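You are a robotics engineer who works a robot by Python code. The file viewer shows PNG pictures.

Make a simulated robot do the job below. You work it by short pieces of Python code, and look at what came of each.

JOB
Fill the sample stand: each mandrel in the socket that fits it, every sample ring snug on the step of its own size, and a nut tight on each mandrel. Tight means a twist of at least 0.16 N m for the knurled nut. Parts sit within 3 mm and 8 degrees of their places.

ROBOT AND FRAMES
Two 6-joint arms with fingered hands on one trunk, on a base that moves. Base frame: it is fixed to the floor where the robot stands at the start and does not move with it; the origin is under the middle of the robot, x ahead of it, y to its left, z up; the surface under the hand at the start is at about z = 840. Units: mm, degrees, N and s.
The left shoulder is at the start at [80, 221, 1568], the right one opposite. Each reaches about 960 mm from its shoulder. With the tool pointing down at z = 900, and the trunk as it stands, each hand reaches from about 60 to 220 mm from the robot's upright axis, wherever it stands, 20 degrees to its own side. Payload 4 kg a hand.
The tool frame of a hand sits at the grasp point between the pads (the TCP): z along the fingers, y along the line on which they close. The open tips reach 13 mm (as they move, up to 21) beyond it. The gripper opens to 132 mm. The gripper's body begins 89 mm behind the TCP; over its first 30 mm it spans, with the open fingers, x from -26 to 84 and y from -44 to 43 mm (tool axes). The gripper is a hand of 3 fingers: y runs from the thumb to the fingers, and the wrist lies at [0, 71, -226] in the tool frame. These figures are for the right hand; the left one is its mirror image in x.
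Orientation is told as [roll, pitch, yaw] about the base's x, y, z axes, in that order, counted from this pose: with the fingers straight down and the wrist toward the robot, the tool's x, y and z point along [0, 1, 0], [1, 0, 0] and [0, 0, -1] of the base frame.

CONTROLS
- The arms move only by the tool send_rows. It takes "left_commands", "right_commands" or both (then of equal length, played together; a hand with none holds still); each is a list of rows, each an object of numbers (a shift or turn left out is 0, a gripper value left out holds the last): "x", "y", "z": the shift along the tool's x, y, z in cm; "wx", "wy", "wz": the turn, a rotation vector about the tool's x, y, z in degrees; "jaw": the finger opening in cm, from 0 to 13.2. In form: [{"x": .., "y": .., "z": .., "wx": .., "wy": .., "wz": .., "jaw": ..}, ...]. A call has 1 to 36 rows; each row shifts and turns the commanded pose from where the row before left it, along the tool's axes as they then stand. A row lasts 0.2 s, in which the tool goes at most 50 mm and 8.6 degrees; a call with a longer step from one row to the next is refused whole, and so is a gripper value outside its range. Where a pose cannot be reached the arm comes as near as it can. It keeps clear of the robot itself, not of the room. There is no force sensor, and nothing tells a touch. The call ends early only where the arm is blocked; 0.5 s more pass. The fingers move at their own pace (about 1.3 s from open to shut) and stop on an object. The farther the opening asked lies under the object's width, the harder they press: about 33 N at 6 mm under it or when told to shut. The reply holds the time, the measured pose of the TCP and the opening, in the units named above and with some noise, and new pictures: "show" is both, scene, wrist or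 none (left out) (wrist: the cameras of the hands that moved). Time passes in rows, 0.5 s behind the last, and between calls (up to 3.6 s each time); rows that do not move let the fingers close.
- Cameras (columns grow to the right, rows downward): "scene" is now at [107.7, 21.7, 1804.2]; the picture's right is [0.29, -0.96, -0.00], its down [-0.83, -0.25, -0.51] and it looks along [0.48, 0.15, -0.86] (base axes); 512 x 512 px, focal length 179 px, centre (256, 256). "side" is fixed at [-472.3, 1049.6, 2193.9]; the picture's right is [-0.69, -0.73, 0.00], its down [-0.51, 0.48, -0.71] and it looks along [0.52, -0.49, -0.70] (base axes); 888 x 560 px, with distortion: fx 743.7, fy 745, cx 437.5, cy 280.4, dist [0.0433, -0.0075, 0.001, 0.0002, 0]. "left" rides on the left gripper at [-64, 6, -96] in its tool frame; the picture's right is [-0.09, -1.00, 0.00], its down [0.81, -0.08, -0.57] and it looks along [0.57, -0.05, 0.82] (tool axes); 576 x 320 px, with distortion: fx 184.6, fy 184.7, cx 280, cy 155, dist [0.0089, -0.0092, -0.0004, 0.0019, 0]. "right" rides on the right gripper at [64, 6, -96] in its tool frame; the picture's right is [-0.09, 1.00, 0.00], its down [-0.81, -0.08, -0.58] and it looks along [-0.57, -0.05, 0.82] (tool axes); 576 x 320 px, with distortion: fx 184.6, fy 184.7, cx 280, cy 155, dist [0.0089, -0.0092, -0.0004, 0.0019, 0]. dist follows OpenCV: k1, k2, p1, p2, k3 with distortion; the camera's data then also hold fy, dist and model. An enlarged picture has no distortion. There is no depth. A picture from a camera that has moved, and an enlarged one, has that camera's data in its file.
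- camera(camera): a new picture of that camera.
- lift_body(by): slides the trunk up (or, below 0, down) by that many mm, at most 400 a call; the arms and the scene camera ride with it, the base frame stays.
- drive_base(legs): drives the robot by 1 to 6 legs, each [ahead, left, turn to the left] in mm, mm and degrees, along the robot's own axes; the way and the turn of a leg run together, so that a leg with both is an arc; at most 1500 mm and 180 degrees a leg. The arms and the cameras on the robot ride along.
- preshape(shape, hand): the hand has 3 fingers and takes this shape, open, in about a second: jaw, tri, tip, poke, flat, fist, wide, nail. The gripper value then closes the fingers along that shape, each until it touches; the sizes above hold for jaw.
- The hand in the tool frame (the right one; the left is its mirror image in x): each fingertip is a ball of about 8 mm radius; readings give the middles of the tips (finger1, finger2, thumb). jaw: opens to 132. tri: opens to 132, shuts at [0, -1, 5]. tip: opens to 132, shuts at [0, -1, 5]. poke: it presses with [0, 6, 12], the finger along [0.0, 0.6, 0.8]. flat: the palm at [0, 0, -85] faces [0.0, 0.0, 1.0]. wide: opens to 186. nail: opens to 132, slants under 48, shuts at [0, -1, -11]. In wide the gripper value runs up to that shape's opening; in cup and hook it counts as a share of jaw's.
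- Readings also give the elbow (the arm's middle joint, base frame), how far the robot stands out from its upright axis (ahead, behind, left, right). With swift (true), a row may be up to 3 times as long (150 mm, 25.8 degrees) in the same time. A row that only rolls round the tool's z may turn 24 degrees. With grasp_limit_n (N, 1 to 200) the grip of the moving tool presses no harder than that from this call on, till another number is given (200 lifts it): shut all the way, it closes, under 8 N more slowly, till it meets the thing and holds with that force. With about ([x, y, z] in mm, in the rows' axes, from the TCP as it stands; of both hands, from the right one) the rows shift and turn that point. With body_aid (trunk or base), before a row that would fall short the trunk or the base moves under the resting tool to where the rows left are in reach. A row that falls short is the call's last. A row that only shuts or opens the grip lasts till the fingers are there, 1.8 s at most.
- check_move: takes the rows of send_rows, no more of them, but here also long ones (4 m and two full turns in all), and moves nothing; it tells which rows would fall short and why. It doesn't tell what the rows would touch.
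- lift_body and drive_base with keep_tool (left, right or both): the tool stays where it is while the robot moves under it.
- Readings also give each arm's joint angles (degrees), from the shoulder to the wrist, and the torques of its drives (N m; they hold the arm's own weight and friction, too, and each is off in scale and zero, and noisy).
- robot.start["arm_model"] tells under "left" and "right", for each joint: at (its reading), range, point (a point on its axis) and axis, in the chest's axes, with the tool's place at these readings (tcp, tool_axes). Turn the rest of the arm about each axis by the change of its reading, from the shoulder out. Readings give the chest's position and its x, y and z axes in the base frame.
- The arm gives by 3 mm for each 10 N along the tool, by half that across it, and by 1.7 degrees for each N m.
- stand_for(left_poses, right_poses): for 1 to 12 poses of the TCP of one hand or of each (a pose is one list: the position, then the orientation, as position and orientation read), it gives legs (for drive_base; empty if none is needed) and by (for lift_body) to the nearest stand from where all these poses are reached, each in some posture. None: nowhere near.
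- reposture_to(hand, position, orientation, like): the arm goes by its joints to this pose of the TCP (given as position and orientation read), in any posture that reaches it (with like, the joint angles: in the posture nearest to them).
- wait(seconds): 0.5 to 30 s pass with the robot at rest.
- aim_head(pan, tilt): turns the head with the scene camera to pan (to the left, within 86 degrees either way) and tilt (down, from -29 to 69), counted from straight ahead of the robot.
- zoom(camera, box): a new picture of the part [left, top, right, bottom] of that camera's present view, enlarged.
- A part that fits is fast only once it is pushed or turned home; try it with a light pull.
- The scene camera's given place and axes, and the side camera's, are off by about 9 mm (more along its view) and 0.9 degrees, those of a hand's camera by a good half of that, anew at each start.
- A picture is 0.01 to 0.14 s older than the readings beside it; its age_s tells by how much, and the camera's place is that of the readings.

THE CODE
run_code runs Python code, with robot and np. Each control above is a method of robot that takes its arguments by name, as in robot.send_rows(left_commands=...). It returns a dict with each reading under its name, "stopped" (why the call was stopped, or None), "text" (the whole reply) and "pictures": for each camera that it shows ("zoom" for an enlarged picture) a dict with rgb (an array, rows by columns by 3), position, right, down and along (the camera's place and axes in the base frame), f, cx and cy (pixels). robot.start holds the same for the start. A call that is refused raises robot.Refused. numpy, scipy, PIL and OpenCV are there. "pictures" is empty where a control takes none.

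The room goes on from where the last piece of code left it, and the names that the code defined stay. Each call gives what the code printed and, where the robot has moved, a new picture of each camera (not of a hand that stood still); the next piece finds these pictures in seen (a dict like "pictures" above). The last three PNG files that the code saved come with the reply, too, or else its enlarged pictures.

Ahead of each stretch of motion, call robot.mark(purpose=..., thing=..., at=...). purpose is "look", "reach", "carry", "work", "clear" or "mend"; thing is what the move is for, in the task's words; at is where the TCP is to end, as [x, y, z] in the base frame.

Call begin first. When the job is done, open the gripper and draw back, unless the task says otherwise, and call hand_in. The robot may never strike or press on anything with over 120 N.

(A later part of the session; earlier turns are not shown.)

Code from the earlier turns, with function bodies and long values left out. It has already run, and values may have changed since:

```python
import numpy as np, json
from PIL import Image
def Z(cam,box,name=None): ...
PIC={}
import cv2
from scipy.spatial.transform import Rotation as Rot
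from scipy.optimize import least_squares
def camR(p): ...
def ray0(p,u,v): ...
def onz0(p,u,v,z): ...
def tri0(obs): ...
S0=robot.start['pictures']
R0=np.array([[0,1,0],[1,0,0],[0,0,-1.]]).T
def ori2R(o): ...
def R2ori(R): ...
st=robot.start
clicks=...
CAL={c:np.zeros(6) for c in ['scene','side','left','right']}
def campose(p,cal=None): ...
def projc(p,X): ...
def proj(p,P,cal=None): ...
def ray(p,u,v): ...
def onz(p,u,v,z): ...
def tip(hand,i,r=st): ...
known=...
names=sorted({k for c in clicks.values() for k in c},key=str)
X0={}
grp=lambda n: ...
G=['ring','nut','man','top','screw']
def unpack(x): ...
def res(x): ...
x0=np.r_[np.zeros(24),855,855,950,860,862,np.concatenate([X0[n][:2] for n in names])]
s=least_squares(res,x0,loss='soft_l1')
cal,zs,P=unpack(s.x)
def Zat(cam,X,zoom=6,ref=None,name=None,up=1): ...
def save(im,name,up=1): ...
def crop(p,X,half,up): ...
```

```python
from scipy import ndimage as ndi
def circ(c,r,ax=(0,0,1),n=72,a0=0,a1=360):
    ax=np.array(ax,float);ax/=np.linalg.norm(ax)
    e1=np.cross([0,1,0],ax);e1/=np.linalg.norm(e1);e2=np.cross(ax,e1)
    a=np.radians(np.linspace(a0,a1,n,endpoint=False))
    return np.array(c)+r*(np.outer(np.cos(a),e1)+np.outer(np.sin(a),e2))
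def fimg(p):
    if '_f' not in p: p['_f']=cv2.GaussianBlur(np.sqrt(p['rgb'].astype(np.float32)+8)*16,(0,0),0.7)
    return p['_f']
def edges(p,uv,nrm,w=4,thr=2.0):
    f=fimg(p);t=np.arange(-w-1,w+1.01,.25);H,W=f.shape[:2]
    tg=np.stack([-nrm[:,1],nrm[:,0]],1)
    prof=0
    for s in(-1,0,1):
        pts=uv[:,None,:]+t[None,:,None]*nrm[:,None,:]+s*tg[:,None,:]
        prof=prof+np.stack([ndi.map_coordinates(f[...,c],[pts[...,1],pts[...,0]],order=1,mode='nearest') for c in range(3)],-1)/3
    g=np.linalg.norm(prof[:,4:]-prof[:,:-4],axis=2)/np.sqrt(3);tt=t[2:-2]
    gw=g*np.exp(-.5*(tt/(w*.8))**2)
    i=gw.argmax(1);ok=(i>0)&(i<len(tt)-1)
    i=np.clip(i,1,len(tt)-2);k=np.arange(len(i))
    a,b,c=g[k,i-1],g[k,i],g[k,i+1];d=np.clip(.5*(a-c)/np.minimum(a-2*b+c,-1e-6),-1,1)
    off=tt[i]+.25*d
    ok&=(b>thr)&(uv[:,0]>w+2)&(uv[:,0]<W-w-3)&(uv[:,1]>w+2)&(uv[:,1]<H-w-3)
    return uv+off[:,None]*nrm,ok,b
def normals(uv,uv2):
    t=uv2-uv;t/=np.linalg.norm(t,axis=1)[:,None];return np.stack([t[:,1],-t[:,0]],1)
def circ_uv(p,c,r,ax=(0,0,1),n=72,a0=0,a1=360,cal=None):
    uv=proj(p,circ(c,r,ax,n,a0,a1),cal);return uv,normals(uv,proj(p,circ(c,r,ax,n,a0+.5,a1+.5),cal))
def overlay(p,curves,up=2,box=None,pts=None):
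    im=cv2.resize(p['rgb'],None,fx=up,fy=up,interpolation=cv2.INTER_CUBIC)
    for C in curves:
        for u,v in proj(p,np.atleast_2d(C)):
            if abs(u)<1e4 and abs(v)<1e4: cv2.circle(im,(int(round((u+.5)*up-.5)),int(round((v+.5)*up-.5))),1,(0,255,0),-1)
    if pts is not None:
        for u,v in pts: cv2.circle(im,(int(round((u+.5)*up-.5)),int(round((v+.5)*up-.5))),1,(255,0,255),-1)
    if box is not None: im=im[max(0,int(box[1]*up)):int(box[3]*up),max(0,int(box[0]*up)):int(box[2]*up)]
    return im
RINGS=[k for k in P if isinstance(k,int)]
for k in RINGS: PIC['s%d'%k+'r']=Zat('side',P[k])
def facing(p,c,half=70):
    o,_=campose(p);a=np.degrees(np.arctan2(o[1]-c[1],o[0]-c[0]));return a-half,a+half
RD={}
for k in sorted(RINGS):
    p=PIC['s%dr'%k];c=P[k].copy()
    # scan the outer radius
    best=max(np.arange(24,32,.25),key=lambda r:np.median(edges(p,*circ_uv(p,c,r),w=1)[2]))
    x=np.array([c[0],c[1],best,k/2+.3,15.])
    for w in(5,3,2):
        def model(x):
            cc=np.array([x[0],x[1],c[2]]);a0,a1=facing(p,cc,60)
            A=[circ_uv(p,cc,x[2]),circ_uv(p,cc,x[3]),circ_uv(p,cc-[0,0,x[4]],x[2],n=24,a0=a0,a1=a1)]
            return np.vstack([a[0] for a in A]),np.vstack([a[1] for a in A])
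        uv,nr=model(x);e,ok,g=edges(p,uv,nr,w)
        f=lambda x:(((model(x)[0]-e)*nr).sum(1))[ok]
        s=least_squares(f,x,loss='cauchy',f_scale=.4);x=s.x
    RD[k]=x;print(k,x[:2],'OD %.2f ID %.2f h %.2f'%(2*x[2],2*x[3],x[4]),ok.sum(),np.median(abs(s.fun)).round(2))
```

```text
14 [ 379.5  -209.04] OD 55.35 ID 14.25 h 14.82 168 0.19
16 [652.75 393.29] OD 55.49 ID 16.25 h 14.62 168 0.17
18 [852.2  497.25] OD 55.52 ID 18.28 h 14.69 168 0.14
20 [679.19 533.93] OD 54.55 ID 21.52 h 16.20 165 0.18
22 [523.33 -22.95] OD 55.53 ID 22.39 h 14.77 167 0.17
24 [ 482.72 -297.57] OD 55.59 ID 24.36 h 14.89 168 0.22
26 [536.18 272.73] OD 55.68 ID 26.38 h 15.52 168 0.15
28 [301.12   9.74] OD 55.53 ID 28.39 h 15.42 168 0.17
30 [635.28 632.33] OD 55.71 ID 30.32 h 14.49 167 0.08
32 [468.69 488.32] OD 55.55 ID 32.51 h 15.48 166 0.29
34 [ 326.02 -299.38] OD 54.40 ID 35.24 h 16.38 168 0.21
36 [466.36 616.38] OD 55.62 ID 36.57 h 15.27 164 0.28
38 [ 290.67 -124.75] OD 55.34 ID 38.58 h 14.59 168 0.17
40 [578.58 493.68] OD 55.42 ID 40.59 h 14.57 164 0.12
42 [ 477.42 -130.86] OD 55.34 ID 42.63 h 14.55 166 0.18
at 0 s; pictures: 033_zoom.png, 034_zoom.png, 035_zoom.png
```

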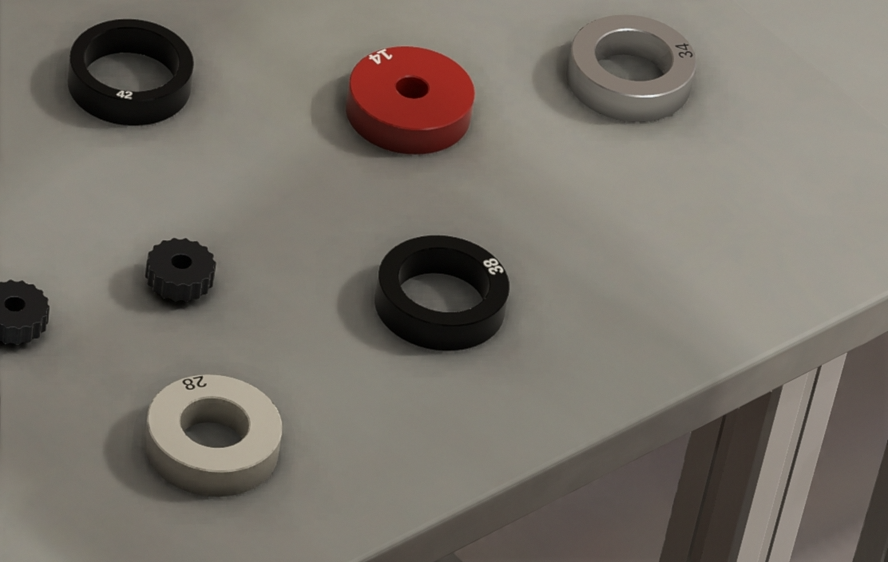

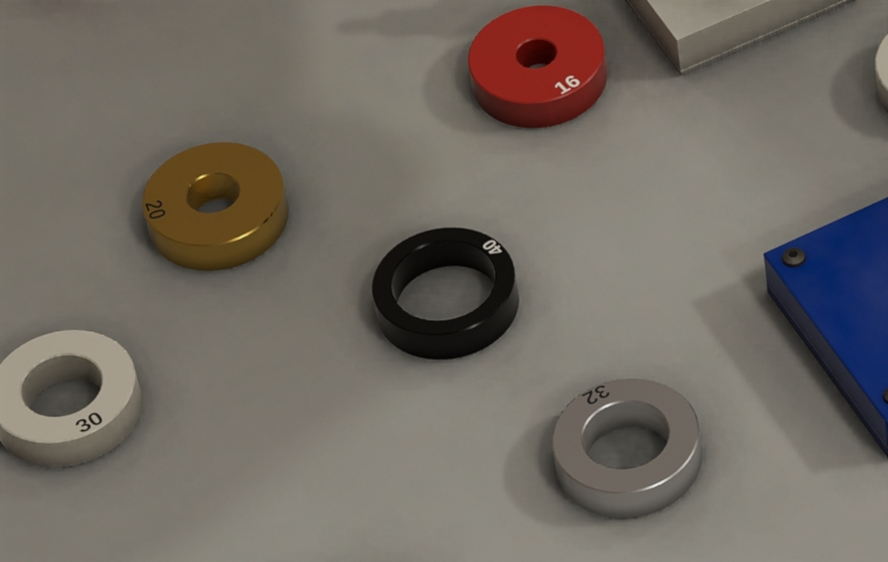

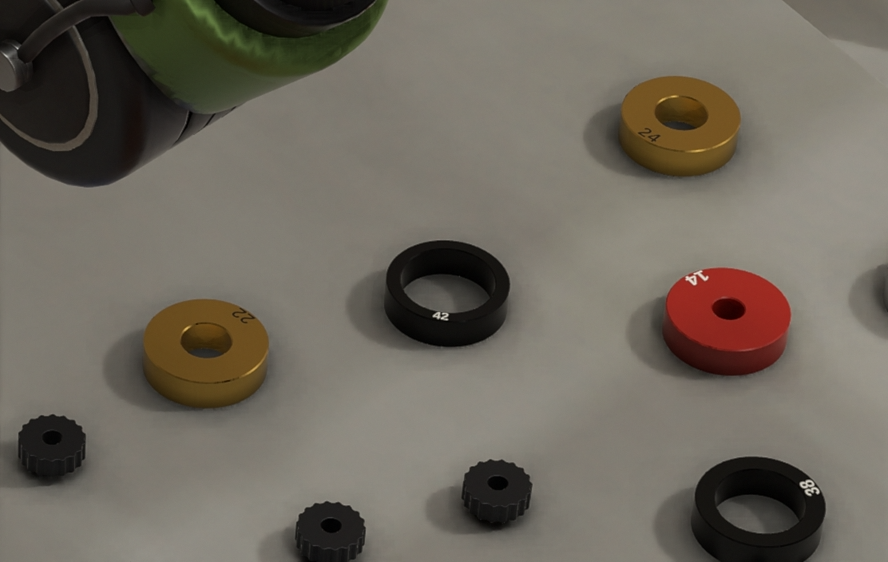

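```python
import time
AM=robot.start['arm_model']
JI=[0,1,3,4,5,6]
def rodr(a,t):
    K=np.array([[0,-a[2],a[1]],[a[2],0,-a[0]],[-a[1],a[0],0]]);return np.eye(3)+np.sin(t)*K+(1-np.cos(t))*K@K
ARM={}
for h in AM:
    m=AM[h];ax=np.array(m['axis'],float);
    ax[JI]/=np.linalg.norm(ax[JI],axis=1)[:,None]
    T=np.array(m['tool_axes']).T;U,_,Vt=np.linalg.svd(T)
    ARM[h]=dict(at=np.array(m['at'])[JI],rng=np.array(m['range'])[JI],pt=np.array(m['point'])[JI],ax=ax[JI],tcp=np.array(m['tcp']),R=U@Vt)
def fk(h,q):
    m=ARM[h];R=np.eye(3);t=np.zeros(3);pts=[];axs=[]
    for i in range(6):
        pts.append(R@m['pt'][i]+t);axs.append(R@m['ax'][i])
        Ri=rodr(m['ax'][i],np.radians(q[i]-m['at'][i]));t=R@(m['pt'][i]-Ri@m['pt'][i])+t;R=R@Ri
    return R@m['tcp']+t,R@m['R'],np.array(pts),np.array(axs)
def rv(R):
    return cv2.Rodrigues(np.ascontiguousarray(R))[0][:,0]
def ik(h,p,R,q0,it=40):
    q=np.array(q0,float);m=ARM[h]
    for k in range(it):
        x,Rr,pts,axs=fk(h,q);e=np.r_[p-x,200*rv(R@Rr.T)]
        if np.linalg.norm(e)<.05:break
        J=np.vstack([np.cross(axs,x-pts).T,200*axs.T])
        dq=np.degrees(np.linalg.solve(J.T@J+25*np.eye(6),J.T@e));dq*=min(1,25/max(abs(dq).max(),1e-9))
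        q=np.clip(q+dq,m['rng'][:,0],m['rng'][:,1])
    return q,np.linalg.norm(e)
def margin(h,q): m=ARM[h];return min((q-m['rng'][:,0]).min(),(m['rng'][:,1]-q).min())
Rz=lambda a:rodr(np.array([0,0,1.]),np.radians(a))
hd=np.degrees(np.arctan2(*(P['c1']-P['c2'])[:2]));print('table angle',-hd)
TU=Rz(-hd)
UV={k:(TU.T@v) for k,v in P.items()};UV['tr']=2*UV['hx']-UV['sq']
def yawrange(h,p,marg=4):
    ok=[]
    for sgn in(1,-1):
        q=np.array([0,20,50,0,-110,0.])
        az=np.degrees(np.arctan2(p[1]-ARM[h]['pt'][1][1],p[0]-73));y0=int(round(az/10)*10)
        for y in range(y0,y0+sgn*200,sgn*10):
            q,e=ik(h,p,Rz(y)@R0,q,25)
            if e<.5 and margin(h,q)>marg: ok.append(y)
    ok=sorted(set(ok));out=[]
    for y in ok:
        if out and y-out[-1][1]==10: out[-1][1]=y
        else: out.append([y,y])
    return out
t0=time.time()
for u0,v0,cz in[(30,260,1450),(30,260,1380),(30,260,1520)]:
    print('---',u0,v0,cz)
    for h,ks in dict(left=[18,16,30,36,32,26,'mA','mB','sq','hx','tr'],right=[24,34,38,28,'n1','mC','sq','hx','tr']).items():
        for k in ks:
            s=''
            for z in ([865,930] if k not in('sq','hx','tr') else [885,965,1010]) if str(k)[0]!='m' else [920,980]:
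                s+=' z%d %s'%(z,yawrange(h,np.array([UV[k][0]-u0-7,UV[k][1]-v0,z-cz])))
            print(h,k,s)
print(time.time()-t0)
```

```text
table angle -10.85880332916428
--- 30 260 1450
left 18  z865 [[-150, -110], [140, 180]] z930 [[-180, -180], [110, 180]]
left 16  z865 [[-160, -70], [80, 170]] z930 [[-160, -90], [90, 170]]
left 30  z865 [[-130, -40], [110, 200]] z930 [[-130, -60], [120, 200]]
left 36  z865 [[-120, -40], [130, 210]] z930 [[-120, -60], [140, 210]]
left 32  z865 [[-150, -70], [110, 190]] z930 [[-150, -80], [120, 190]]
left 26  z865 [[-180, -100], [60, 150]] z930 [[-180, -110], [80, 150]]
left mA  z920 [[-170, -90], [80, 160]] z980 [[-170, -110], [90, 160]]
left mB  z920 [[-180, -100], [70, 150]] z980 [[-180, -120], [80, 150]]
left sq  z885 [[-180, -100], [80, 160]] z965 [[-180, -120], [100, 160]] z1010 [[-150, -130], [110, 130]]
left hx  z885 [[-200, -120], [60, 140]] z965 [[-190, -140], [80, 140]] z1010 [[-190, -150], [90, 130]]
left tr  z885 [[-210, -130], [40, 120]] z965 [[-210, -150], [60, 120]] z1010 [[-210, -160], [70, 120]]
right 24  z865 [[-200, -100], [40, 140]] z930 [[-190, -120], [60, 130]]
right 34  z865 [[-210, -130], [40, 120]] z930 [[-210, -140], [50, 120]]
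right 38  z865 [[-200, -120], [60, 140]] z930 [[-200, -130], [70, 140]]
right 28  z865 [[-160, -80], [100, 180]] z930 [[-160, -90], [110, 180]]
right n1  z865 [[-150, -60], [100, 180]] z930 [[-150, -80], [110, 180]]
right mC  z920 [[-140, -60], [110, 190]] z980 [[-140, -70], [120, 190]]
right sq  z885 [[-110, -20], [140, 220]] z965 [[-110, -40], [150, 220]] z1010 [[-110, -50], [160, 220]]
right hx  z885 [[-120, -40], [130, 210]] z965 [[-120, -50], [150, 210]] z1010 [[-110, -60], [160, 210]]
right tr  z885 [[-130, -50], [130, 200]] z965 [[-130, -70], [140, 200]] z1010 [[-130, -80], [150, 200]]
--- 30 260 1380
left 18  z865 [[-150, -80], [110, 180]] z930 [[-180, -180], [90, 180]]
left 16  z865 [[-160, -90], [90, 170]] z930 [[-160, -100], [110, 170]]
left 30  z865 [[-130, -60], [120, 200]] z930 [[-130, -70], [140, 200]]
left 36  z865 [[-120, -60], [140, 210]] z930 [[-120, -70], [160, 210]]
left 32  z865 [[-150, -80], [120, 190]] z930 [[-150, -100], [130, 180]]
left 26  z865 [[-180, -110], [80, 150]] z930 [[-180, -130], [90, 150]]
left mA  z920 [[-170, -110], [90, 160]] z980 [[-170, -120], [110, 150]]
left mB  z920 [[-180, -120], [80, 150]] z980 [[-180, -130], [90, 140]]
left sq  z885 [[-180, -120], [90, 160]] z965 [[-130, -130], [110, 110]] z1010 []
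left hx  z885 [[-200, -130], [70, 140]] z965 [[-180, -150], [90, 120]] z1010 []
left tr  z885 [[-210, -150], [60, 120]] z965 [[-210, -160], [80, 120]] z1010 [[-200, -180], [90, 120]]
right 24  z865 [[-190, -120], [60, 130]] z930 [[-190, -130], [70, 130]]
right 34  z865 [[-210, -140], [50, 120]] z930 [[-210, -160], [60, 120]]
right 38  z865 [[-200, -130], [70, 140]] z930 [[-140, -140], [90, 90]]
right 28  z865 [[-160, -90], [110, 180]] z930 []
right n1  z865 [[-150, -80], [110, 180]] z930 [[-150, -90], [130, 180]]
right mC  z920 [[-140, -70], [120, 190]] z980 [[-140, -90], [130, 190]]
right sq  z885 [[-110, -40], [150, 220]] z965 [[-110, -50], [170, 220]] z1010 [[-100, -60], [180, 220]]
right hx  z885 [[-120, -50], [150, 210]] z965 [[-110, -70], [170, 210]] z1010 [[-110, -80], [180, 210]]
right tr  z885 [[-130, -70], [140, 200]] z965 [[-130, -80], [160, 200]] z1010 [[-110, -100], [170, 190]]
--- 30 260 1520
left 18  z865 [] z930 [[-150, -110], [140, 180]]
left 16  z865 [[-160, -50], [50, 170]] z930 [[-160, -70], [80, 170]]
left 30  z865 [[-130, -10], [80, 200]] z930 [[-130, -40], [110, 200]]
left 36  z865 [[-130, -20], [110, 210]] z930 [[-120, -40], [130, 210]]
left 32  z865 [[-150, -50], [90, 190]] z930 [[-150, -70], [100, 190]]
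left 26  z865 [[-180, -80], [50, 150]] z930 [[-180, -100], [60, 150]]
left mA  z920 [[-170, -80], [60, 160]] z980 [[-170, -90], [80, 160]]
left mB  z920 [[-180, -80], [50, 150]] z980 [[-180, -100], [70, 150]]
left sq  z885 [[-180, -90], [60, 160]] z965 [[-180, -100], [80, 160]] z1010 [[-180, -110], [90, 160]]
left hx  z885 [[-200, -100], [40, 140]] z965 [[-200, -120], [60, 140]] z1010 [[-200, -130], [70, 140]]
left tr  z885 [[-210, -110], [30, 120]] z965 [[-210, -130], [50, 120]] z1010 [[-210, -140], [60, 120]]
right 24  z865 [[-200, -60], [0, 140]] z930 [[-200, -100], [40, 140]]
right 34  z865 [[-210, -110], [20, 120]] z930 [[-210, -130], [40, 120]]
right 38  z865 [[-200, -100], [40, 140]] z930 [[-200, -110], [60, 140]]
right 28  z865 [[-160, -60], [80, 180]] z930 [[-160, -80], [100, 180]]
right n1  z865 [[-150, -40], [80, 190]] z930 [[-150, -60], [100, 180]]
right mC  z920 [[-140, -40], [90, 190]] z980 [[-140, -60], [100, 190]]
right sq  z885 [[-110, 0], [110, 220]] z965 [[-110, -20], [140, 220]] z1010 [[-110, -30], [150, 220]]
right hx  z885 [[-120, -20], [120, 220]] z965 [[-120, -40], [140, 210]] z1010 [[-120, -50], [150, 210]]
right tr  z885 [[-130, -40], [110, 210]] z965 [[-130, -50], [130, 200]] z1010 [[-130, -60], [140, 200]]
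29.340126991271973
at 0 s; pictures: none, as the robot has not moved
```

```python
for k in ['0left','l1','l2','l3','l4','0right','r1','rN','0scene','c1','c2','cStand']:
    p=PIC[k];print(k,p['position'],np.round(p['right'],4).tolist(),np.round(p['along'],4).tolist())
r=robot.camera(camera='left');print(r['text'],r.keys())
p=r['pictures']['left'];print(p['position'],p['right'].tolist())
PIC['sBase']=Z('side',[400,260,888,560],'sBase');PIC['sBase']['cam']='side'
PIC['cBase']=Z('scene',[120,190,400,470]);PIC['cBase']['cam']='scene';save(PIC['cBase']['rgb'],'cBase',2)
for nm,(u,v) in dict(t1=(104,314),t2=(189,514),t3=(668,270)).items(): print(nm,TU.T@onz(PIC['0side'],u,v,842))
print([a for a in dir(robot) if not a.startswith('_')])
```

```text
0left [ 688.3  157.2 1135.9] [-0.8747, -0.0931, -0.4756] [0.3436, 0.573, -0.744]
l1 [ 688.3  157.2 1135.9] [-0.8747, -0.0931, -0.4756] [0.3436, 0.573, -0.744]
l2 [ 688.3  157.2 1135.9] [-0.8747, -0.0931, -0.4756] [0.3436, 0.573, -0.744]
l3 [ 688.3  157.2 1135.9] [-0.8747, -0.0931, -0.4756] [0.3436, 0.573, -0.744]
l4 [ 688.3  157.2 1135.9] [-0.8747, -0.0931, -0.4756] [0.3436, 0.573, -0.744]
0right [ 674.   -86.4 1144. ] [0.9957, -0.0922, -0.0024] [-0.0548, -0.5717, -0.8186]
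r1 [ 674.   -86.4 1144. ] [0.9957, -0.0922, -0.0024] [-0.0548, -0.5717, -0.8186]
rN [ 674.   -86.4 1144. ] [0.9957, -0.0922, -0.0024] [-0.0548, -0.5717, -0.8186]
0scene [ 107.7   21.7 1804.2] [0.2893, -0.9572, -0.0009] [0.4836, 0.147, -0.8628]
c1 [ 107.7   21.7 1804.2] [0.2893, -0.9572, -0.0009] [0.4836, 0.147, -0.8628]
c2 [ 107.7   21.7 1804.2] [0.2893, -0.9572, -0.0009] [0.4836, 0.147, -0.8628]
cStand [ 107.7   21.7 1804.2] [0.2893, -0.9572, -0.0009] [0.4836, 0.147, -0.8628]
taken dict_keys(['stopped', 'text', 'taken', 'pictures'])
[ 688.3  157.2 1135.9] [-0.8747, -0.0931, -0.4756]
t1 [820.41 977.79 842.  ]
t2 [200.61 975.98 842.  ]
t3 [ 202.09 -302.26  842.  ]
['Refused', 'start']
at 0 s; pictures: sBase.png, cBase.png
```

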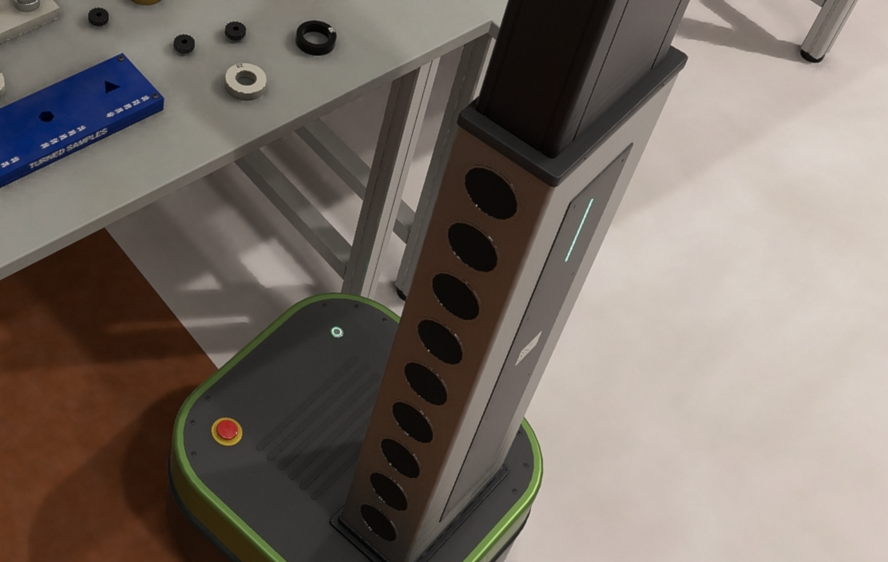

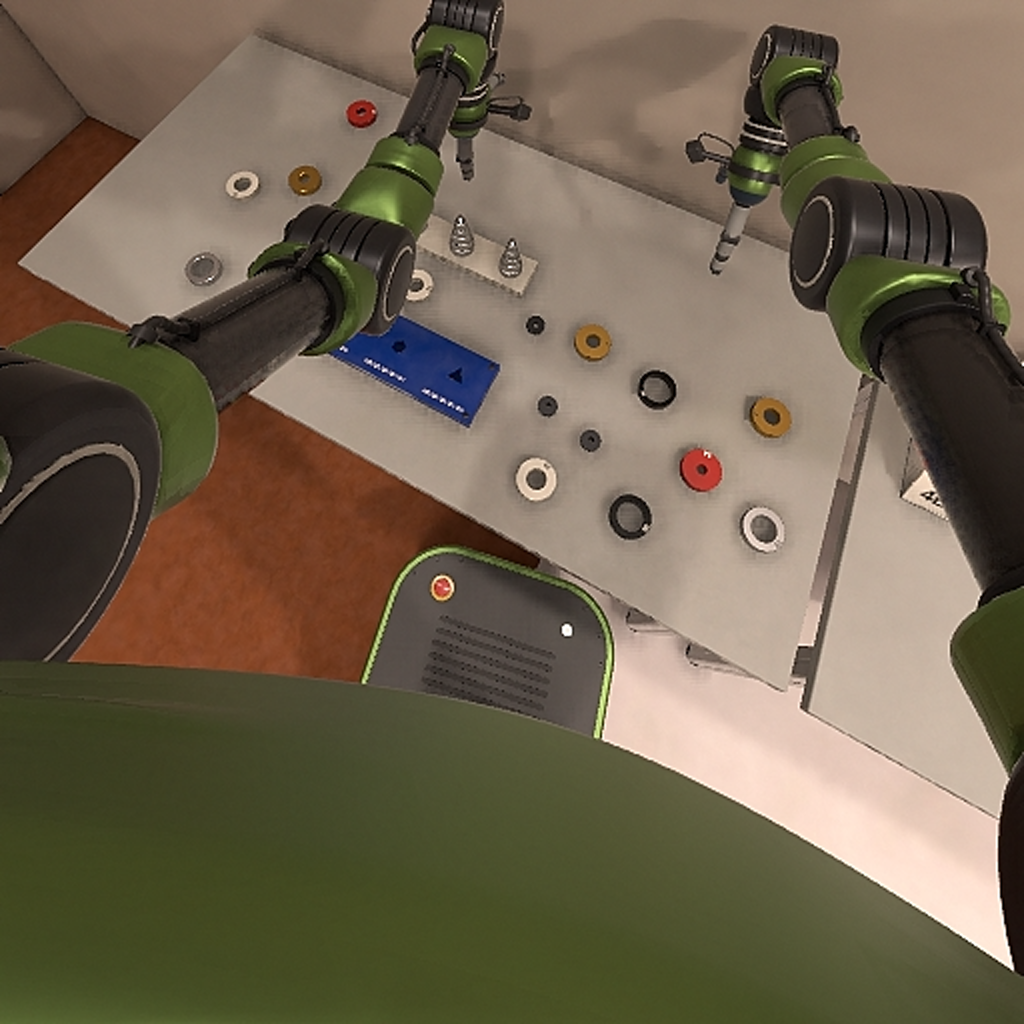

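```python
from scipy.spatial.transform import Slerp
LAST=dict(robot.start);LOG=[]
def meas(h,r=None): r=r or LAST;return np.array(r[h+'_position'],float),ori2R(r[h+'_orientation'])
CMD={h:meas(h) for h in('left','right')}
JAW={'left':132.,'right':132.}
def sync(*hs):
    for h in hs: CMD[h]=meas(h)
def qnow(h): return np.array(LAST[h+'_joint angles'])[JI]
def chest():
    A=np.array(LAST['chest axes']).T;U,_,Vt=np.linalg.svd(A);return np.array(LAST['chest position']),U@Vt
def RY(y): return Rz(y)@R0
def yawof(R): return np.degrees(np.arctan2(R[1,1],R[0,1]))
def split(R,near=0):
    T=R@R0.T;q=Rot.from_matrix(T).as_quat();y=2*np.degrees(np.arctan2(q[2],q[3]));y=(y-near+180)%360-180+near
    return y,np.degrees(rv(T@Rz(-y)))[:2]
def join(y,t): return Rot.from_rotvec(np.radians([t[0],t[1],0])).as_matrix()@Rz(y)@R0
YAW={'left':0.,'right':0.}
def plan(h,wps,acc=14.,start=None):
    """wps: dicts p, yaw, tilt, v (mm/row on the way there), b (corner rounding mm), jaw (set on that leg)"""
    p0,Rr=start or CMD[h];y0,t0=split(Rr,YAW[h])
    X=[np.r_[p0,y0,t0]];V=[];B=[0];Jw=[]
    for w in wps:
        x=X[-1].copy()
        if 'p' in w:x[:3]=w['p']
        if 'd' in w:x[:3]+=w['d']
        if 'yaw' in w:x[3]=w['yaw']
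        if 'tilt' in w:x[4:]=w['tilt']
        X.append(x);V.append(w.get('v',46));B.append(w.get('b',25));Jw.append(w.get('jaw'))
    B[-1]=0;X=np.array(X);W=46/8.0
    L=[max(np.linalg.norm(X[i+1,:3]-X[i,:3]),W*np.linalg.norm(X[i+1,3:]-X[i,3:]),1e-6) for i in range(len(V))]
    pts=[];seg=[]
    fr=lambda i,b:min(b/max(np.linalg.norm(X[i+1,:3]-X[i,:3]),L[i]*.5),.5 if 0<i<len(V)-1 else .9)
    for i in range(len(V)):
        a=fr(i,B[i]);b=1-fr(i,B[i+1])
        for s in np.linspace(a,b,40,endpoint=False): pts.append(X[i]+s*(X[i+1]-X[i]));seg.append(i)
        if i<len(V)-1 and B[i+1]>0:
            A=X[i]+b*(X[i+1]-X[i]);C=X[i+1]+fr(i+1,B[i+1])*(X[i+2]-X[i+1])
            for s in np.linspace(0,1,30,endpoint=False): pts.append((1-s)**2*A+2*s*(1-s)*X[i+1]+s*s*C);seg.append(i if s<.5 else i+1)
    pts.append(X[-1]);seg.append(len(V)-1);pts=np.array(pts);seg=np.array(seg)
    d=np.diff(pts,axis=0);ds=np.maximum(np.maximum(np.linalg.norm(d[:,:3],axis=1),W*np.linalg.norm(d[:,3:],axis=1)),1e-6)
    v=np.array([V[i] for i in seg],float);v[0]=v[-1]=1.5
    for i in range(1,len(v)): v[i]=min(v[i],np.sqrt(v[i-1]**2+2*acc*ds[i-1]))
    for i in range(len(v)-2,-1,-1): v[i]=min(v[i],np.sqrt(v[i+1]**2+2*acc*ds[i]))
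    t=np.r_[0,np.cumsum(2*ds/(v[1:]+v[:-1]))];n=max(1,int(np.ceil(t[-1]-.15)))
    out=[];done=-1
    for tt in np.linspace(0,t[-1],n+1)[1:]:
        x=np.array([np.interp(tt,t,pts[:,k]) for k in range(6)]);i=seg[min(np.searchsorted(t,tt),len(seg)-1)]
        j=None
        for k in range(done+1,i+1):
            if Jw[k] is not None:j=Jw[k]
        done=i;out.append((x[:3],join(x[3],x[4:]),j))
    return out
def hold(T,n=1,jaw=None): return [(T[0],T[1],jaw if i==0 else None) for i in range(n)]
def torows(h,T):
    p,Rr=CMD[h];rows=[]
    for q,Q,j in T:
        s=Rr.T@(q-p)/10;w=Rot.from_matrix(Rr.T@Q).as_rotvec(degrees=True)
        r={k:round(float(a),5) for k,a in zip(['x','y','z','wx','wy','wz'],np.r_[s,w]) if abs(a)>5e-6}
        if j is not None:r['jaw']=j/10
        rows.append(r or {'x':0});p,Rr=q,Q
    return rows
def ikpath(h,T,ch=None,q=None):
    c,A=ch or chest();q=qnow(h) if q is None else q;Q=[];E=[]
    for p,Rr,_ in T:
        q,e=ik(h,A.T@(p-c),A.T@Rr,q);Q.append(q);E.append(e)
    return np.array(Q),np.array(E)
def prep(TT):
    n=max(len(T) for T in TT.values())
    return {h:list(T)+hold(T[-1],n-len(T)) for h,T in TT.items()}
def chk(**TT):
    TT=prep(TT)
    for h,T in TT.items():
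        Q,E=ikpath(h,T);print(h,len(T),'rows; ik err',E.max().round(1),'margin',round(min(margin(h,q) for q in Q),1),'end',Q[-1].round(0),'max dq',abs(np.diff(np.vstack([qnow(h),Q]),axis=0)).max().round(1))
    r=robot.check_move(**{h+'_commands':torows(h,T) for h,T in TT.items()});print(r['text']);return r
def go(show=None,lim=None,quiet=False,**TT):
    global LAST
    TT=prep(TT);kw={h+'_commands':torows(h,T) for h,T in TT.items()}
    if show:kw['show']=show
    if lim:kw['grasp_limit_n']=lim
    r=robot.send_rows(**kw);LAST=r;LOG.append(r)
    for h,T in TT.items():
        CMD[h]=(T[-1][0].copy(),T[-1][1].copy());YAW[h]=split(CMD[h][1],YAW[h]+sum(split(b[1]@a[1].T@R0)[0] for a,b in zip(T[:-1],T[1:])))[0]
        for _,_,j in T:
            if j is not None:JAW[h]=j
        p,Rr=meas(h)
        if not quiet: print('t',r['t'],h,p,'off',p-CMD[h][0],np.degrees(rv(Rr@CMD[h][1].T)),'w',r[h+'_gripper_width'])
    if r['stopped']: print('STOPPED',r['stopped'],r['text'])
    return r
U0,V0=20,250;HD=-10.86
def newrob(X,z): u=TU.T@X;return np.array([u[0]-U0,u[1]-V0,z])
TL=plan('left',[dict(p=[640,215,1035],yaw=65,tilt=(0,-14),jaw=62,b=60),dict(p=newrob(P['mA'],1005),yaw=120,tilt=(0,0))])
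TR=plan('right',[dict(p=[650,-110,1025],yaw=-45,jaw=62,b=60),dict(p=newrob(P['mC'],1005),yaw=-95,tilt=(0,0))])
chk(left=TL,right=TR)
print(ikpath('left',TL)[0]);print(ikpath('right',TR)[0])
```

```text
left 19 rows; ik err 0.0 margin 4.5 end [  2.   8.  93.  35. -81. 119.] max dq 7.7
right 19 rows; ik err 2.5 margin 1.2 end [-17.  16.  82.  37. -82. 113.] max dq 9.3
every row is in reach
left fingertips at the last pose, as now bent (base frame): [[522.0, 244.0, 1000.0], [501.0, 232.0, 1000.0], [586.0, 109.0, 1001.0]]
right fingertips at the last pose, as now bent (base frame): [[552.0, -81.0, 1002.0], [528.0, -79.0, 1002.0], [553.0, 69.0, 1003.0]]
[[   0.09   37.06   57.59    0.95 -106.36    1.36]
 [   0.49   36.69   58.19    3.29 -107.29    4.44]
 [   1.13   35.98   59.25    7.1  -108.56    9.63]
 [   1.95   34.93   60.78   11.96 -109.73   16.53]
 [   2.76   33.68   62.51   16.77 -110.38   23.77]
 [   3.53   32.27   64.44   21.38 -110.49   31.19]
 [   4.27   30.7    66.55   25.7  -110.04   38.71]
 [   4.94   28.98   68.82   29.64 -109.07   46.28]
 [   5.46   27.09   71.25   33.09 -107.56   53.9 ]
 [   5.8    25.04   73.81   35.98 -105.54   61.53]
 [   5.94   22.85   76.48   38.24 -103.06   69.13]
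 [   5.87   20.55   79.2    39.79 -100.16   76.71]
 [   5.55   18.17   81.93   40.61  -96.92   84.3 ]
 [   5.04   15.78   84.61   40.67  -93.44   91.9 ]
 [   4.35   13.42   87.21   39.96  -89.83   99.56]
 [   3.46   11.16   89.65   38.49  -86.25  107.28]
 [   2.63    9.46   91.45   36.8   -83.5   113.47]
 [   2.06    8.45   92.5    35.53  -81.86  117.35]
 [   1.82    8.06   92.9    34.99  -81.23  118.89]]
[[  -6.02   58.3    15.67    5.24 -113.62    7.86]
 [  -5.92   58.56   14.71    7.82 -112.49   11.69]
 [  -5.78   57.6    16.02   12.   -111.97   18.07]
 [  -5.63   53.14   24.36   17.43 -113.79   27.05]
 [  -5.54   49.83   30.19   22.52 -113.51   35.93]
 [  -5.68   46.07   36.72   27.32 -112.64   45.1 ]
 [  -6.09   42.01   43.63   31.63 -111.     54.44]
 [  -6.82   37.78   50.64   35.23 -108.51   63.76]
 [  -7.93   33.43   57.59   37.94 -105.17   72.99]
 [  -9.46   29.03   64.36   39.64 -101.04   82.1 ]
 [ -11.34   24.88   70.44   40.21  -96.19   90.96]
 [ -13.52   21.09   75.7    39.67  -90.85   99.61]
 [ -15.49   18.3    79.38   38.45  -86.35  106.54]
 [ -16.82   16.68   81.44   37.34  -83.51  110.91]
 [ -17.35   16.09   82.18   36.85  -82.43  112.58]]
at 0 s; pictures: scene, side
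```

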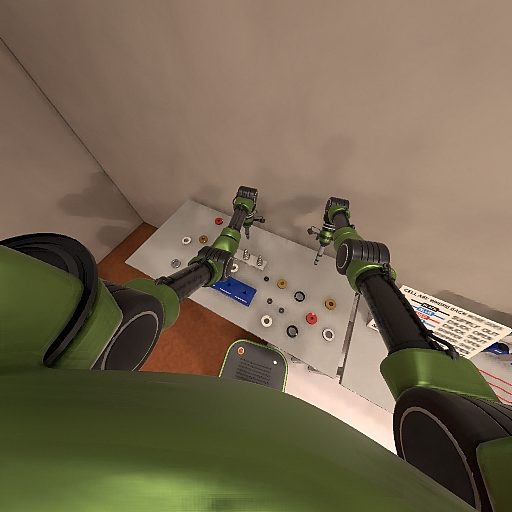

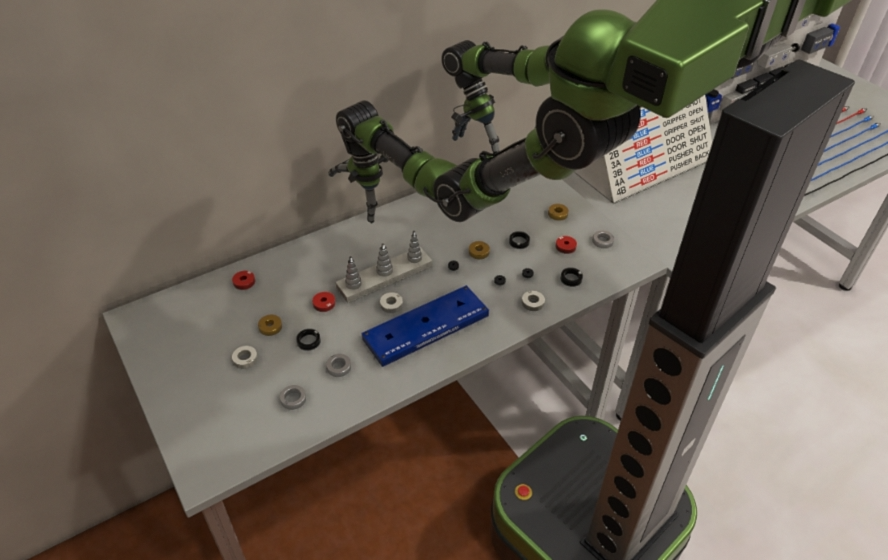

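```python
P['tr']=2*P['hx']-P['sq']
PIC['sS']=Zat('side',P['hx']);PIC['lSq']=Zat('left',P['sq'])
def poly(c,n,ap,th,m=10,trim=.15):
    Rr=ap/np.cos(np.pi/n);a=np.radians(th)+np.pi/n+2*np.pi*np.arange(n+1)/n
    V=np.array(c)+Rr*np.stack([np.cos(a),np.sin(a),0*a],1)
    s=np.linspace(trim,1-trim,m)[:,None]
    return np.vstack([V[i]+s*(V[i+1]-V[i]) for i in range(n)]),np.vstack([np.tile((V[i+1]-V[i])/np.linalg.norm(V[i+1]-V[i]),(m,1)) for i in range(n)])
def poly_uv(p,c,n,ap,th,cal=None):
    X,T=poly(c,n,ap,th);uv=proj(p,X,cal);return uv,normals(uv,proj(p,X+.1*T,cal))
def fitpoly(p,c,n,aps,ws=(4,2.5,2),ths=None):
    best=max(((ap,th) for ap in aps for th in (ths if ths is not None else np.arange(0,360/n,3))),key=lambda a:np.mean(edges(p,*poly_uv(p,c,n,*a),w=1.5)[2]))
    x=np.r_[c[:2],best]
    for w in ws:
        m=lambda x:poly_uv(p,[x[0],x[1],c[2]],n,x[2],x[3])
        uv,nr=m(x);e,ok,g=edges(p,uv,nr,w,thr=1)
        s=least_squares(lambda x:((m(x)[0]-e)*nr).sum(1)[ok],x,loss='cauchy',f_scale=.4);x=s.x
    return x,ok.sum(),np.median(abs(s.fun))
NS={'sq':4,'hx':6,'tr':3};SK={}
ims=[]
for k in NS:
    for pk in ['sS','sStand']+(['lSq','l3'] if k=='sq' else ['cStand']):
        x,n,e=fitpoly(PIC[pk],P[k],NS[k],np.arange(5,10,.5));print(k,pk,x,n,round(e,2))
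        if pk=='sS':SK[k]=x;ims.append(crop(PIC[pk],P[k],40,6))
save(np.hstack(ims),'sock');save(PIC['lSq']['rgb'],'lSq',2)
```

```text
sq sS [446.03 355.89   8.07  79.72] 40 0.07
sq sStand [445.99 355.91   8.04  79.74] 40 0.08
sq lSq [445.82 356.1    8.15  79.71] 40 0.15
sq l3 [445.88 356.07   8.13  79.86] 40 0.08
hx sS [427.36 258.03   9.09  19.26] 60 0.07
hx sStand [427.33 258.02   9.05  19.48] 60 0.17
hx cStand [427.44 259.19   9.25  18.66] 60 0.06
tr sS [408.5  160.21   6.96  49.33] 30 0.12
tr sStand [408.53 160.16   6.9   48.95] 30 0.09
tr cStand [408.8  161.42   7.07  49.17] 30 0.08
at 0 s; pictures: sock.png, lSq.png
```

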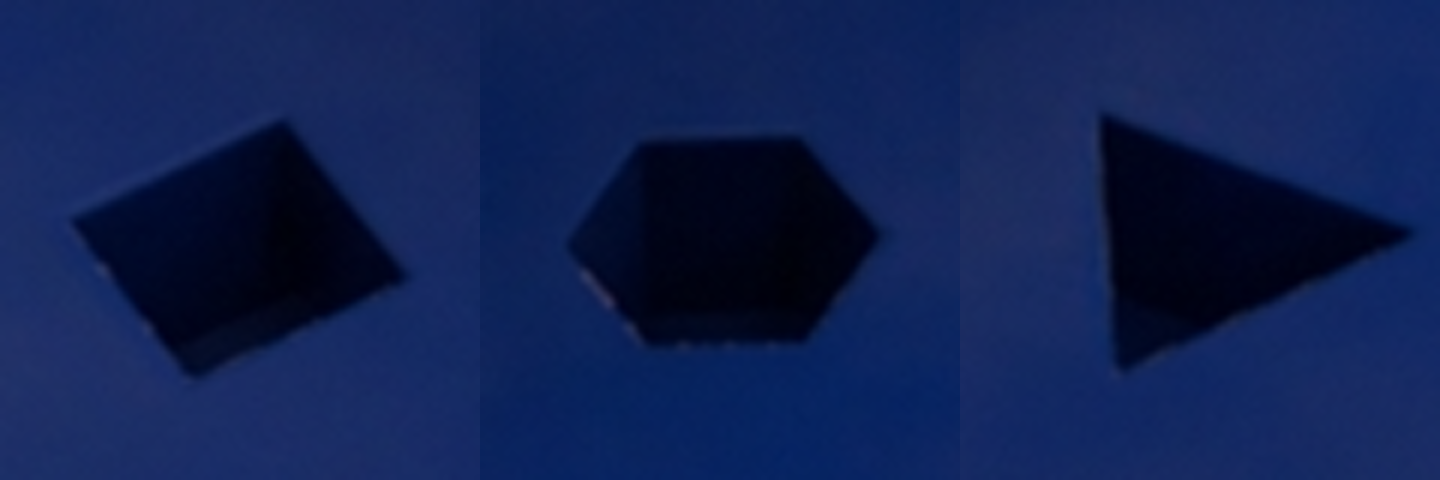

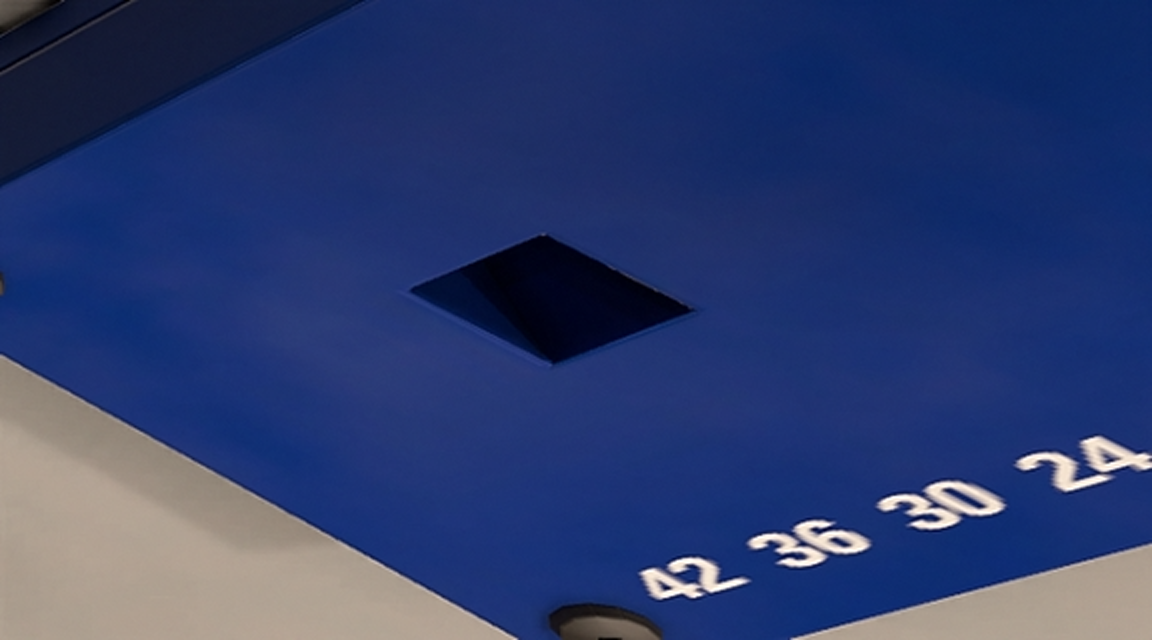

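```python
TL=plan('left',[dict(p=[640,215,1035],yaw=65,tilt=(0,-14),jaw=62,b=60),dict(p=newrob(P['mA'],1005),yaw=120,tilt=(0,0))])
TR=plan('right',[dict(p=[636,-115,1020],yaw=-45,jaw=62,b=60),dict(p=newrob(P['mC'],1005),yaw=-95,tilt=(0,0))])
r=chk(left=TL,right=TR)
if 'every row is in reach' in r['text']:
    robot.mark(purpose='reach',thing='mandrels in the rack',at=[float(P['mC'][0]),float(P['mC'][1]),1005])
    r=go(left=TL,right=TR,show='both');print(r['text'])
    for k,p in r['pictures'].items(): PIC['1'+k]=dict(p,cam=k)
```

```text
left 19 rows; ik err 0.0 margin 4.5 end [  2.   8.  93.  35. -81. 119.] max dq 7.7
right 19 rows; ik err 706.4 margin 0.0 end [ -19.   27.   70.   37.  -81. -172.] max dq 188.3
right hand would fall short: row 3, 5, 6, 7, 8, 9, 10, 11, 12, 13, 14 (row 3: joint 5 at its end (1 is at the shoulder); short by 5.0 mm and 3.0 degrees; another posture of the arm reaches the last pose; with body_aid the robot looks for a place from which the rows are in reach)
left fingertips at the last pose, as now bent (base frame): [[522.0, 244.0, 1000.0], [501.0, 232.0, 1000.0], [586.0, 109.0, 1001.0]]
right fingertips at the last pose, as now bent (base frame): [[552.0, -81.0, 1002.0], [528.0, -79.0, 1002.0], [553.0, 69.0, 1003.0]]
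at 0 s; pictures: scene, side
```

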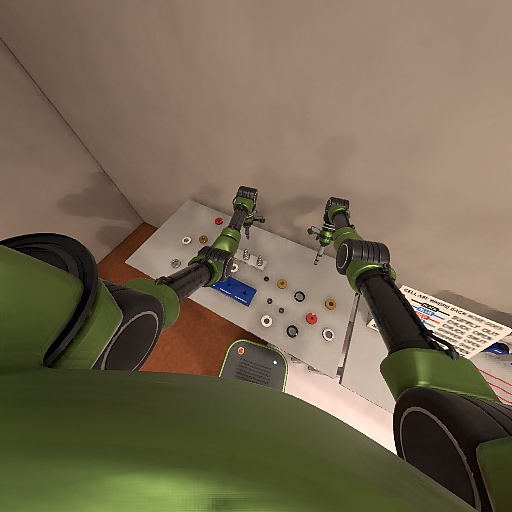

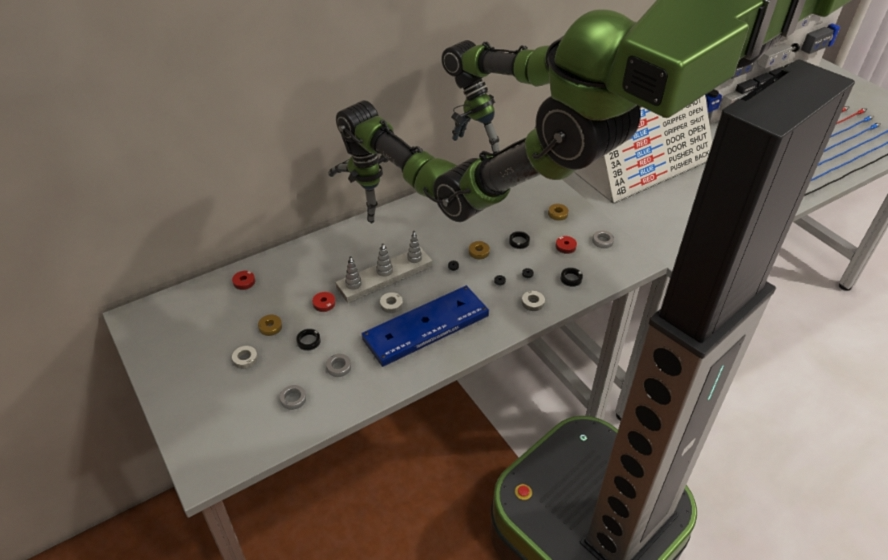

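```python
TR=plan('right',[dict(p=[635,-105,1025],yaw=-45,tilt=(0,-10),jaw=62,b=60),dict(p=newrob(P['mC'],1005),yaw=-95,tilt=(0,0))])
r=chk(left=TL,right=TR)
if 'every row is in reach' in r['text']:
    robot.mark(purpose='reach',thing='mandrels in the rack',at=[float(P['mC'][0]),float(P['mC'][1]),1005])
    r=go(left=TL,right=TR,show='both');print(r['text'])
    for k,p in r['pictures'].items(): PIC['1'+k]=dict(p,cam=k)
```

```text
left 19 rows; ik err 0.0 margin 4.5 end [  2.   8.  93.  35. -81. 119.] max dq 7.7
right 19 rows; ik err 722.2 margin 0.0 end [ -19.   27.   70.   37.  -81. -172.] max dq 182.4
right hand would fall short: row 2, 3, 4, 5, 6, 7, 8, 9, 10, 11, 12, 13, 14 (row 2: joint 5 at its end (1 is at the shoulder); short by 6.0 mm and 4.0 degrees; another posture of the arm reaches the last pose; with body_aid the robot looks for a place from which the rows are in reach)
left fingertips at the last pose, as now bent (base frame): [[522.0, 244.0, 1000.0], [501.0, 232.0, 1000.0], [586.0, 109.0, 1001.0]]
right fingertips at the last pose, as now bent (base frame): [[552.0, -81.0, 1002.0], [528.0, -79.0, 1002.0], [553.0, 69.0, 1003.0]]
at 0 s; pictures: scene, side
```

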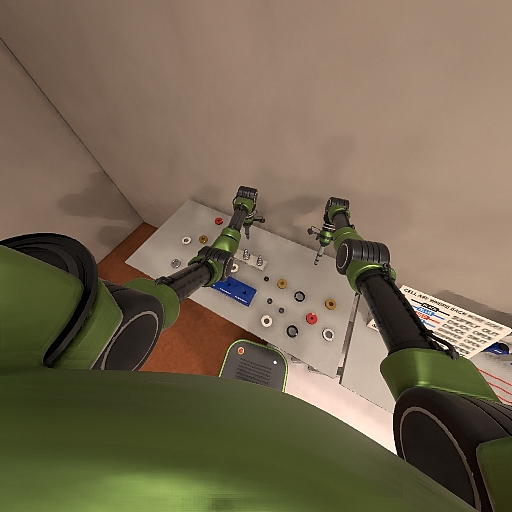

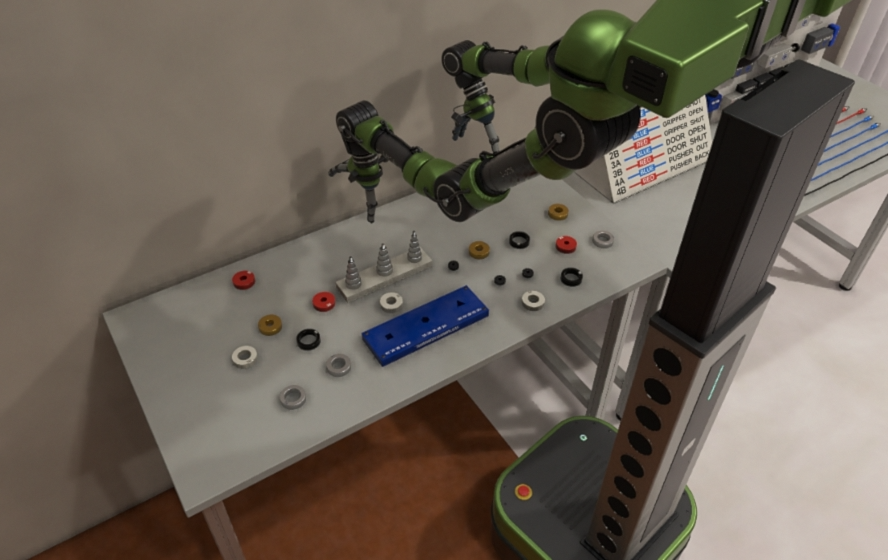

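```python
TR=plan('right',[dict(p=[648,-110,1021],yaw=-45,jaw=62,b=60),dict(p=newrob(P['mC'],1005),yaw=-95,tilt=(0,0))])
r=chk(left=TL,right=TR)
if 'every row is in reach' in r['text']:
    robot.mark(purpose='reach',thing='mandrels in the rack',at=[float(P['mC'][0]),float(P['mC'][1]),1005])
    r=go(left=TL,right=TR,show='both');print(r['text'])
    for k,p in r['pictures'].items(): PIC['1'+k]=dict(p,cam=k)
```

```text
left 19 rows; ik err 0.0 margin 4.5 end [  2.   8.  93.  35. -81. 119.] max dq 7.7
right 19 rows; ik err 2.5 margin 1.3 end [-17.  16.  82.  37. -82. 113.] max dq 9.3
every row is in reach
left fingertips at the last pose, as now bent (base frame): [[522.0, 244.0, 1000.0], [501.0, 232.0, 1000.0], [586.0, 109.0, 1001.0]]
right fingertips at the last pose, as now bent (base frame): [[552.0, -81.0, 1002.0], [528.0, -79.0, 1002.0], [553.0, 69.0, 1003.0]]
t 5.0 left [ 546.8  175.5 1004.4] off [-2.52  1.69 -0.6 ] [-0.14  0.04 -0.2 ] w 61.3
t 5.0 right [ 545.1   -7.2 1005.6] off [-4.43 -1.88  0.6 ] [ 0.08 -0.21  0.1 ] w 61.0
t: 5.0
left_position: [546.8, 175.5, 1004.4]
left_orientation: [0.1, 0.1, 119.8]
left_gripper_width: 61.3
left_shape: jaw
left_fingertips: [[-11.9, 38.3, 4.8], [12.3, 38.3, 5.4], [-0.4, -39.4, 4.8]]
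left_joint angles: [2.0, 7.6, 0.0, 93.7, 35.2, -81.6, 118.7]
left_joint torques: [-2.17, 8.54, -1.49, 8.74, 0.15, 0.69, 0.12]
left_elbow: [164.4, 225.4, 1200.4]
right_position: [545.1, -7.2, 1005.6]
right_orientation: [0.2, 0.1, -94.9]
right_gripper_width: 61.0
right_shape: jaw
right_fingertips: [[12.0, 39.6, 4.6], [-12.0, 38.5, 4.0], [0.4, -40.8, 3.2]]
right_joint angles: [-17.4, 15.1, 0.0, 84.1, 36.8, -82.9, 112.9]
right_joint torques: [0.58, 12.9, 0.01, 7.19, 0.09, 0.11, -0.13]
right_elbow: [207.7, -181.5, 1216.1]
left joints allow a turn about the tool's z of: [60.0, -40.0]
right joints allow a turn about the tool's z of: [50.0, -60.0]
trunk travel left (down, up): [-821.0, 19.0]
robot x, y, heading: [0.2, 0.5, 0.1]
stands out: [635.0, 290.0, 296.0, 310.0]
chest position: [4.4, 0.0, 1568.4]
chest axes: [[1.0, 0.0, -0.0024], [0.0, 1.0, -0.0004], [0.0024, 0.0004, 1.0]]
head pan, tilt: [16.8, 59.4]
at 5 s; pictures: scene, right, left, side
```

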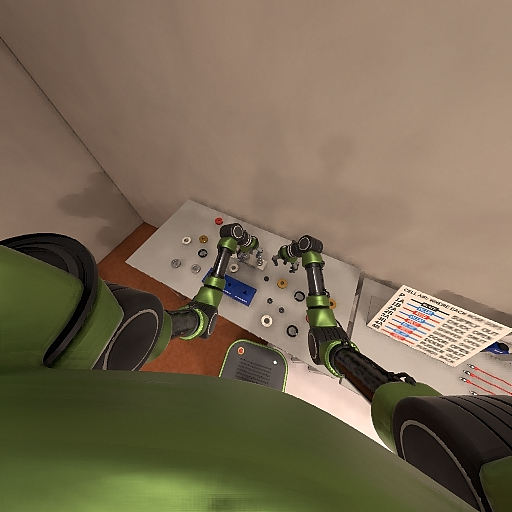

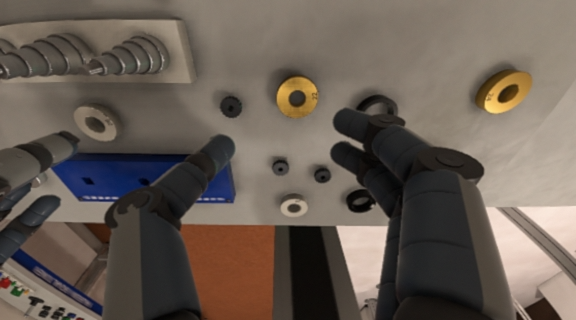

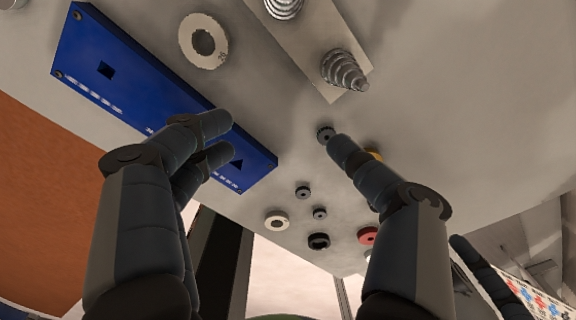

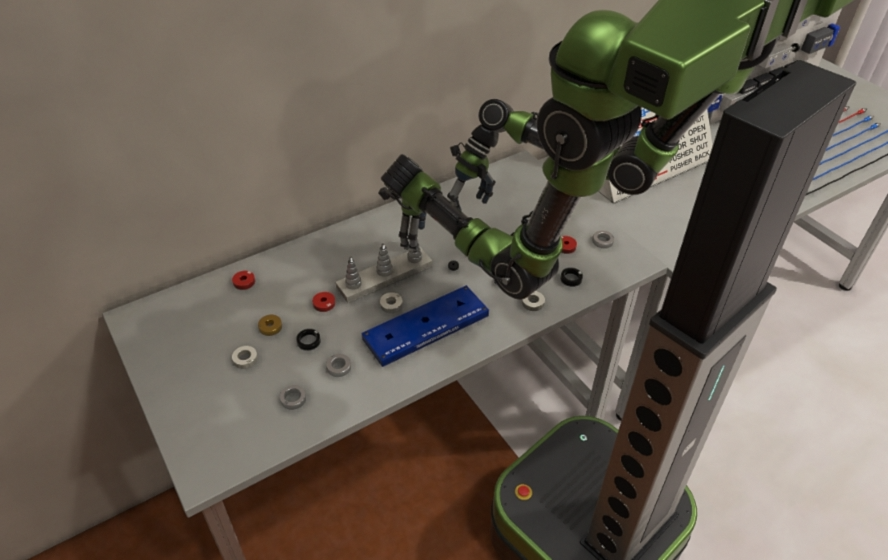

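```python
for k,p in seen.items(): PIC['1b'+k]=dict(p,cam=k)
for k in ['left','right','scene']: print(k,PIC['1'+k]['position'],PIC['1b'+k]['position'],PIC['1'+k]['along'].round(4).tolist(),PIC['1b'+k]['along'].round(4).tolist())
pR,RR=meas('right');pL,RL=meas('left')
PIC['sH2']=Zat('side',(pR+pL)/2+[0,0,50],zoom=4.5,ref=PIC['1bside'],name='sH2',up=1.5)
PIC['cH2']=Zat('scene',(pR+pL)/2+[0,0,50],zoom=5,ref=PIC['1bscene'],name='cH2',up=2)
save(np.vstack([cv2.resize(PIC['1bright']['rgb'],None,fx=2,fy=2,interpolation=cv2.INTER_CUBIC),cv2.resize(PIC['1bleft']['rgb'],None,fx=2,fy=2,interpolation=cv2.INTER_CUBIC)]),'hc')
```

```text
left [ 600.3  211.3 1101.6] [ 600.3  211.3 1101.6] [-0.4708, -0.3346, -0.8164] [-0.4708, -0.3346, -0.8164]
right [ 609.1  -17.  1102.8] [ 609.1  -17.  1102.8] [-0.5641, 0.1025, -0.8194] [-0.5641, 0.1025, -0.8194]
scene [ 105.    22.1 1804.4] [ 105.    22.1 1804.4] [0.4849, 0.1468, -0.8621] [0.4849, 0.1468, -0.8621]
at 5 s; pictures: sH2.png, cH2.png, hc.png
```

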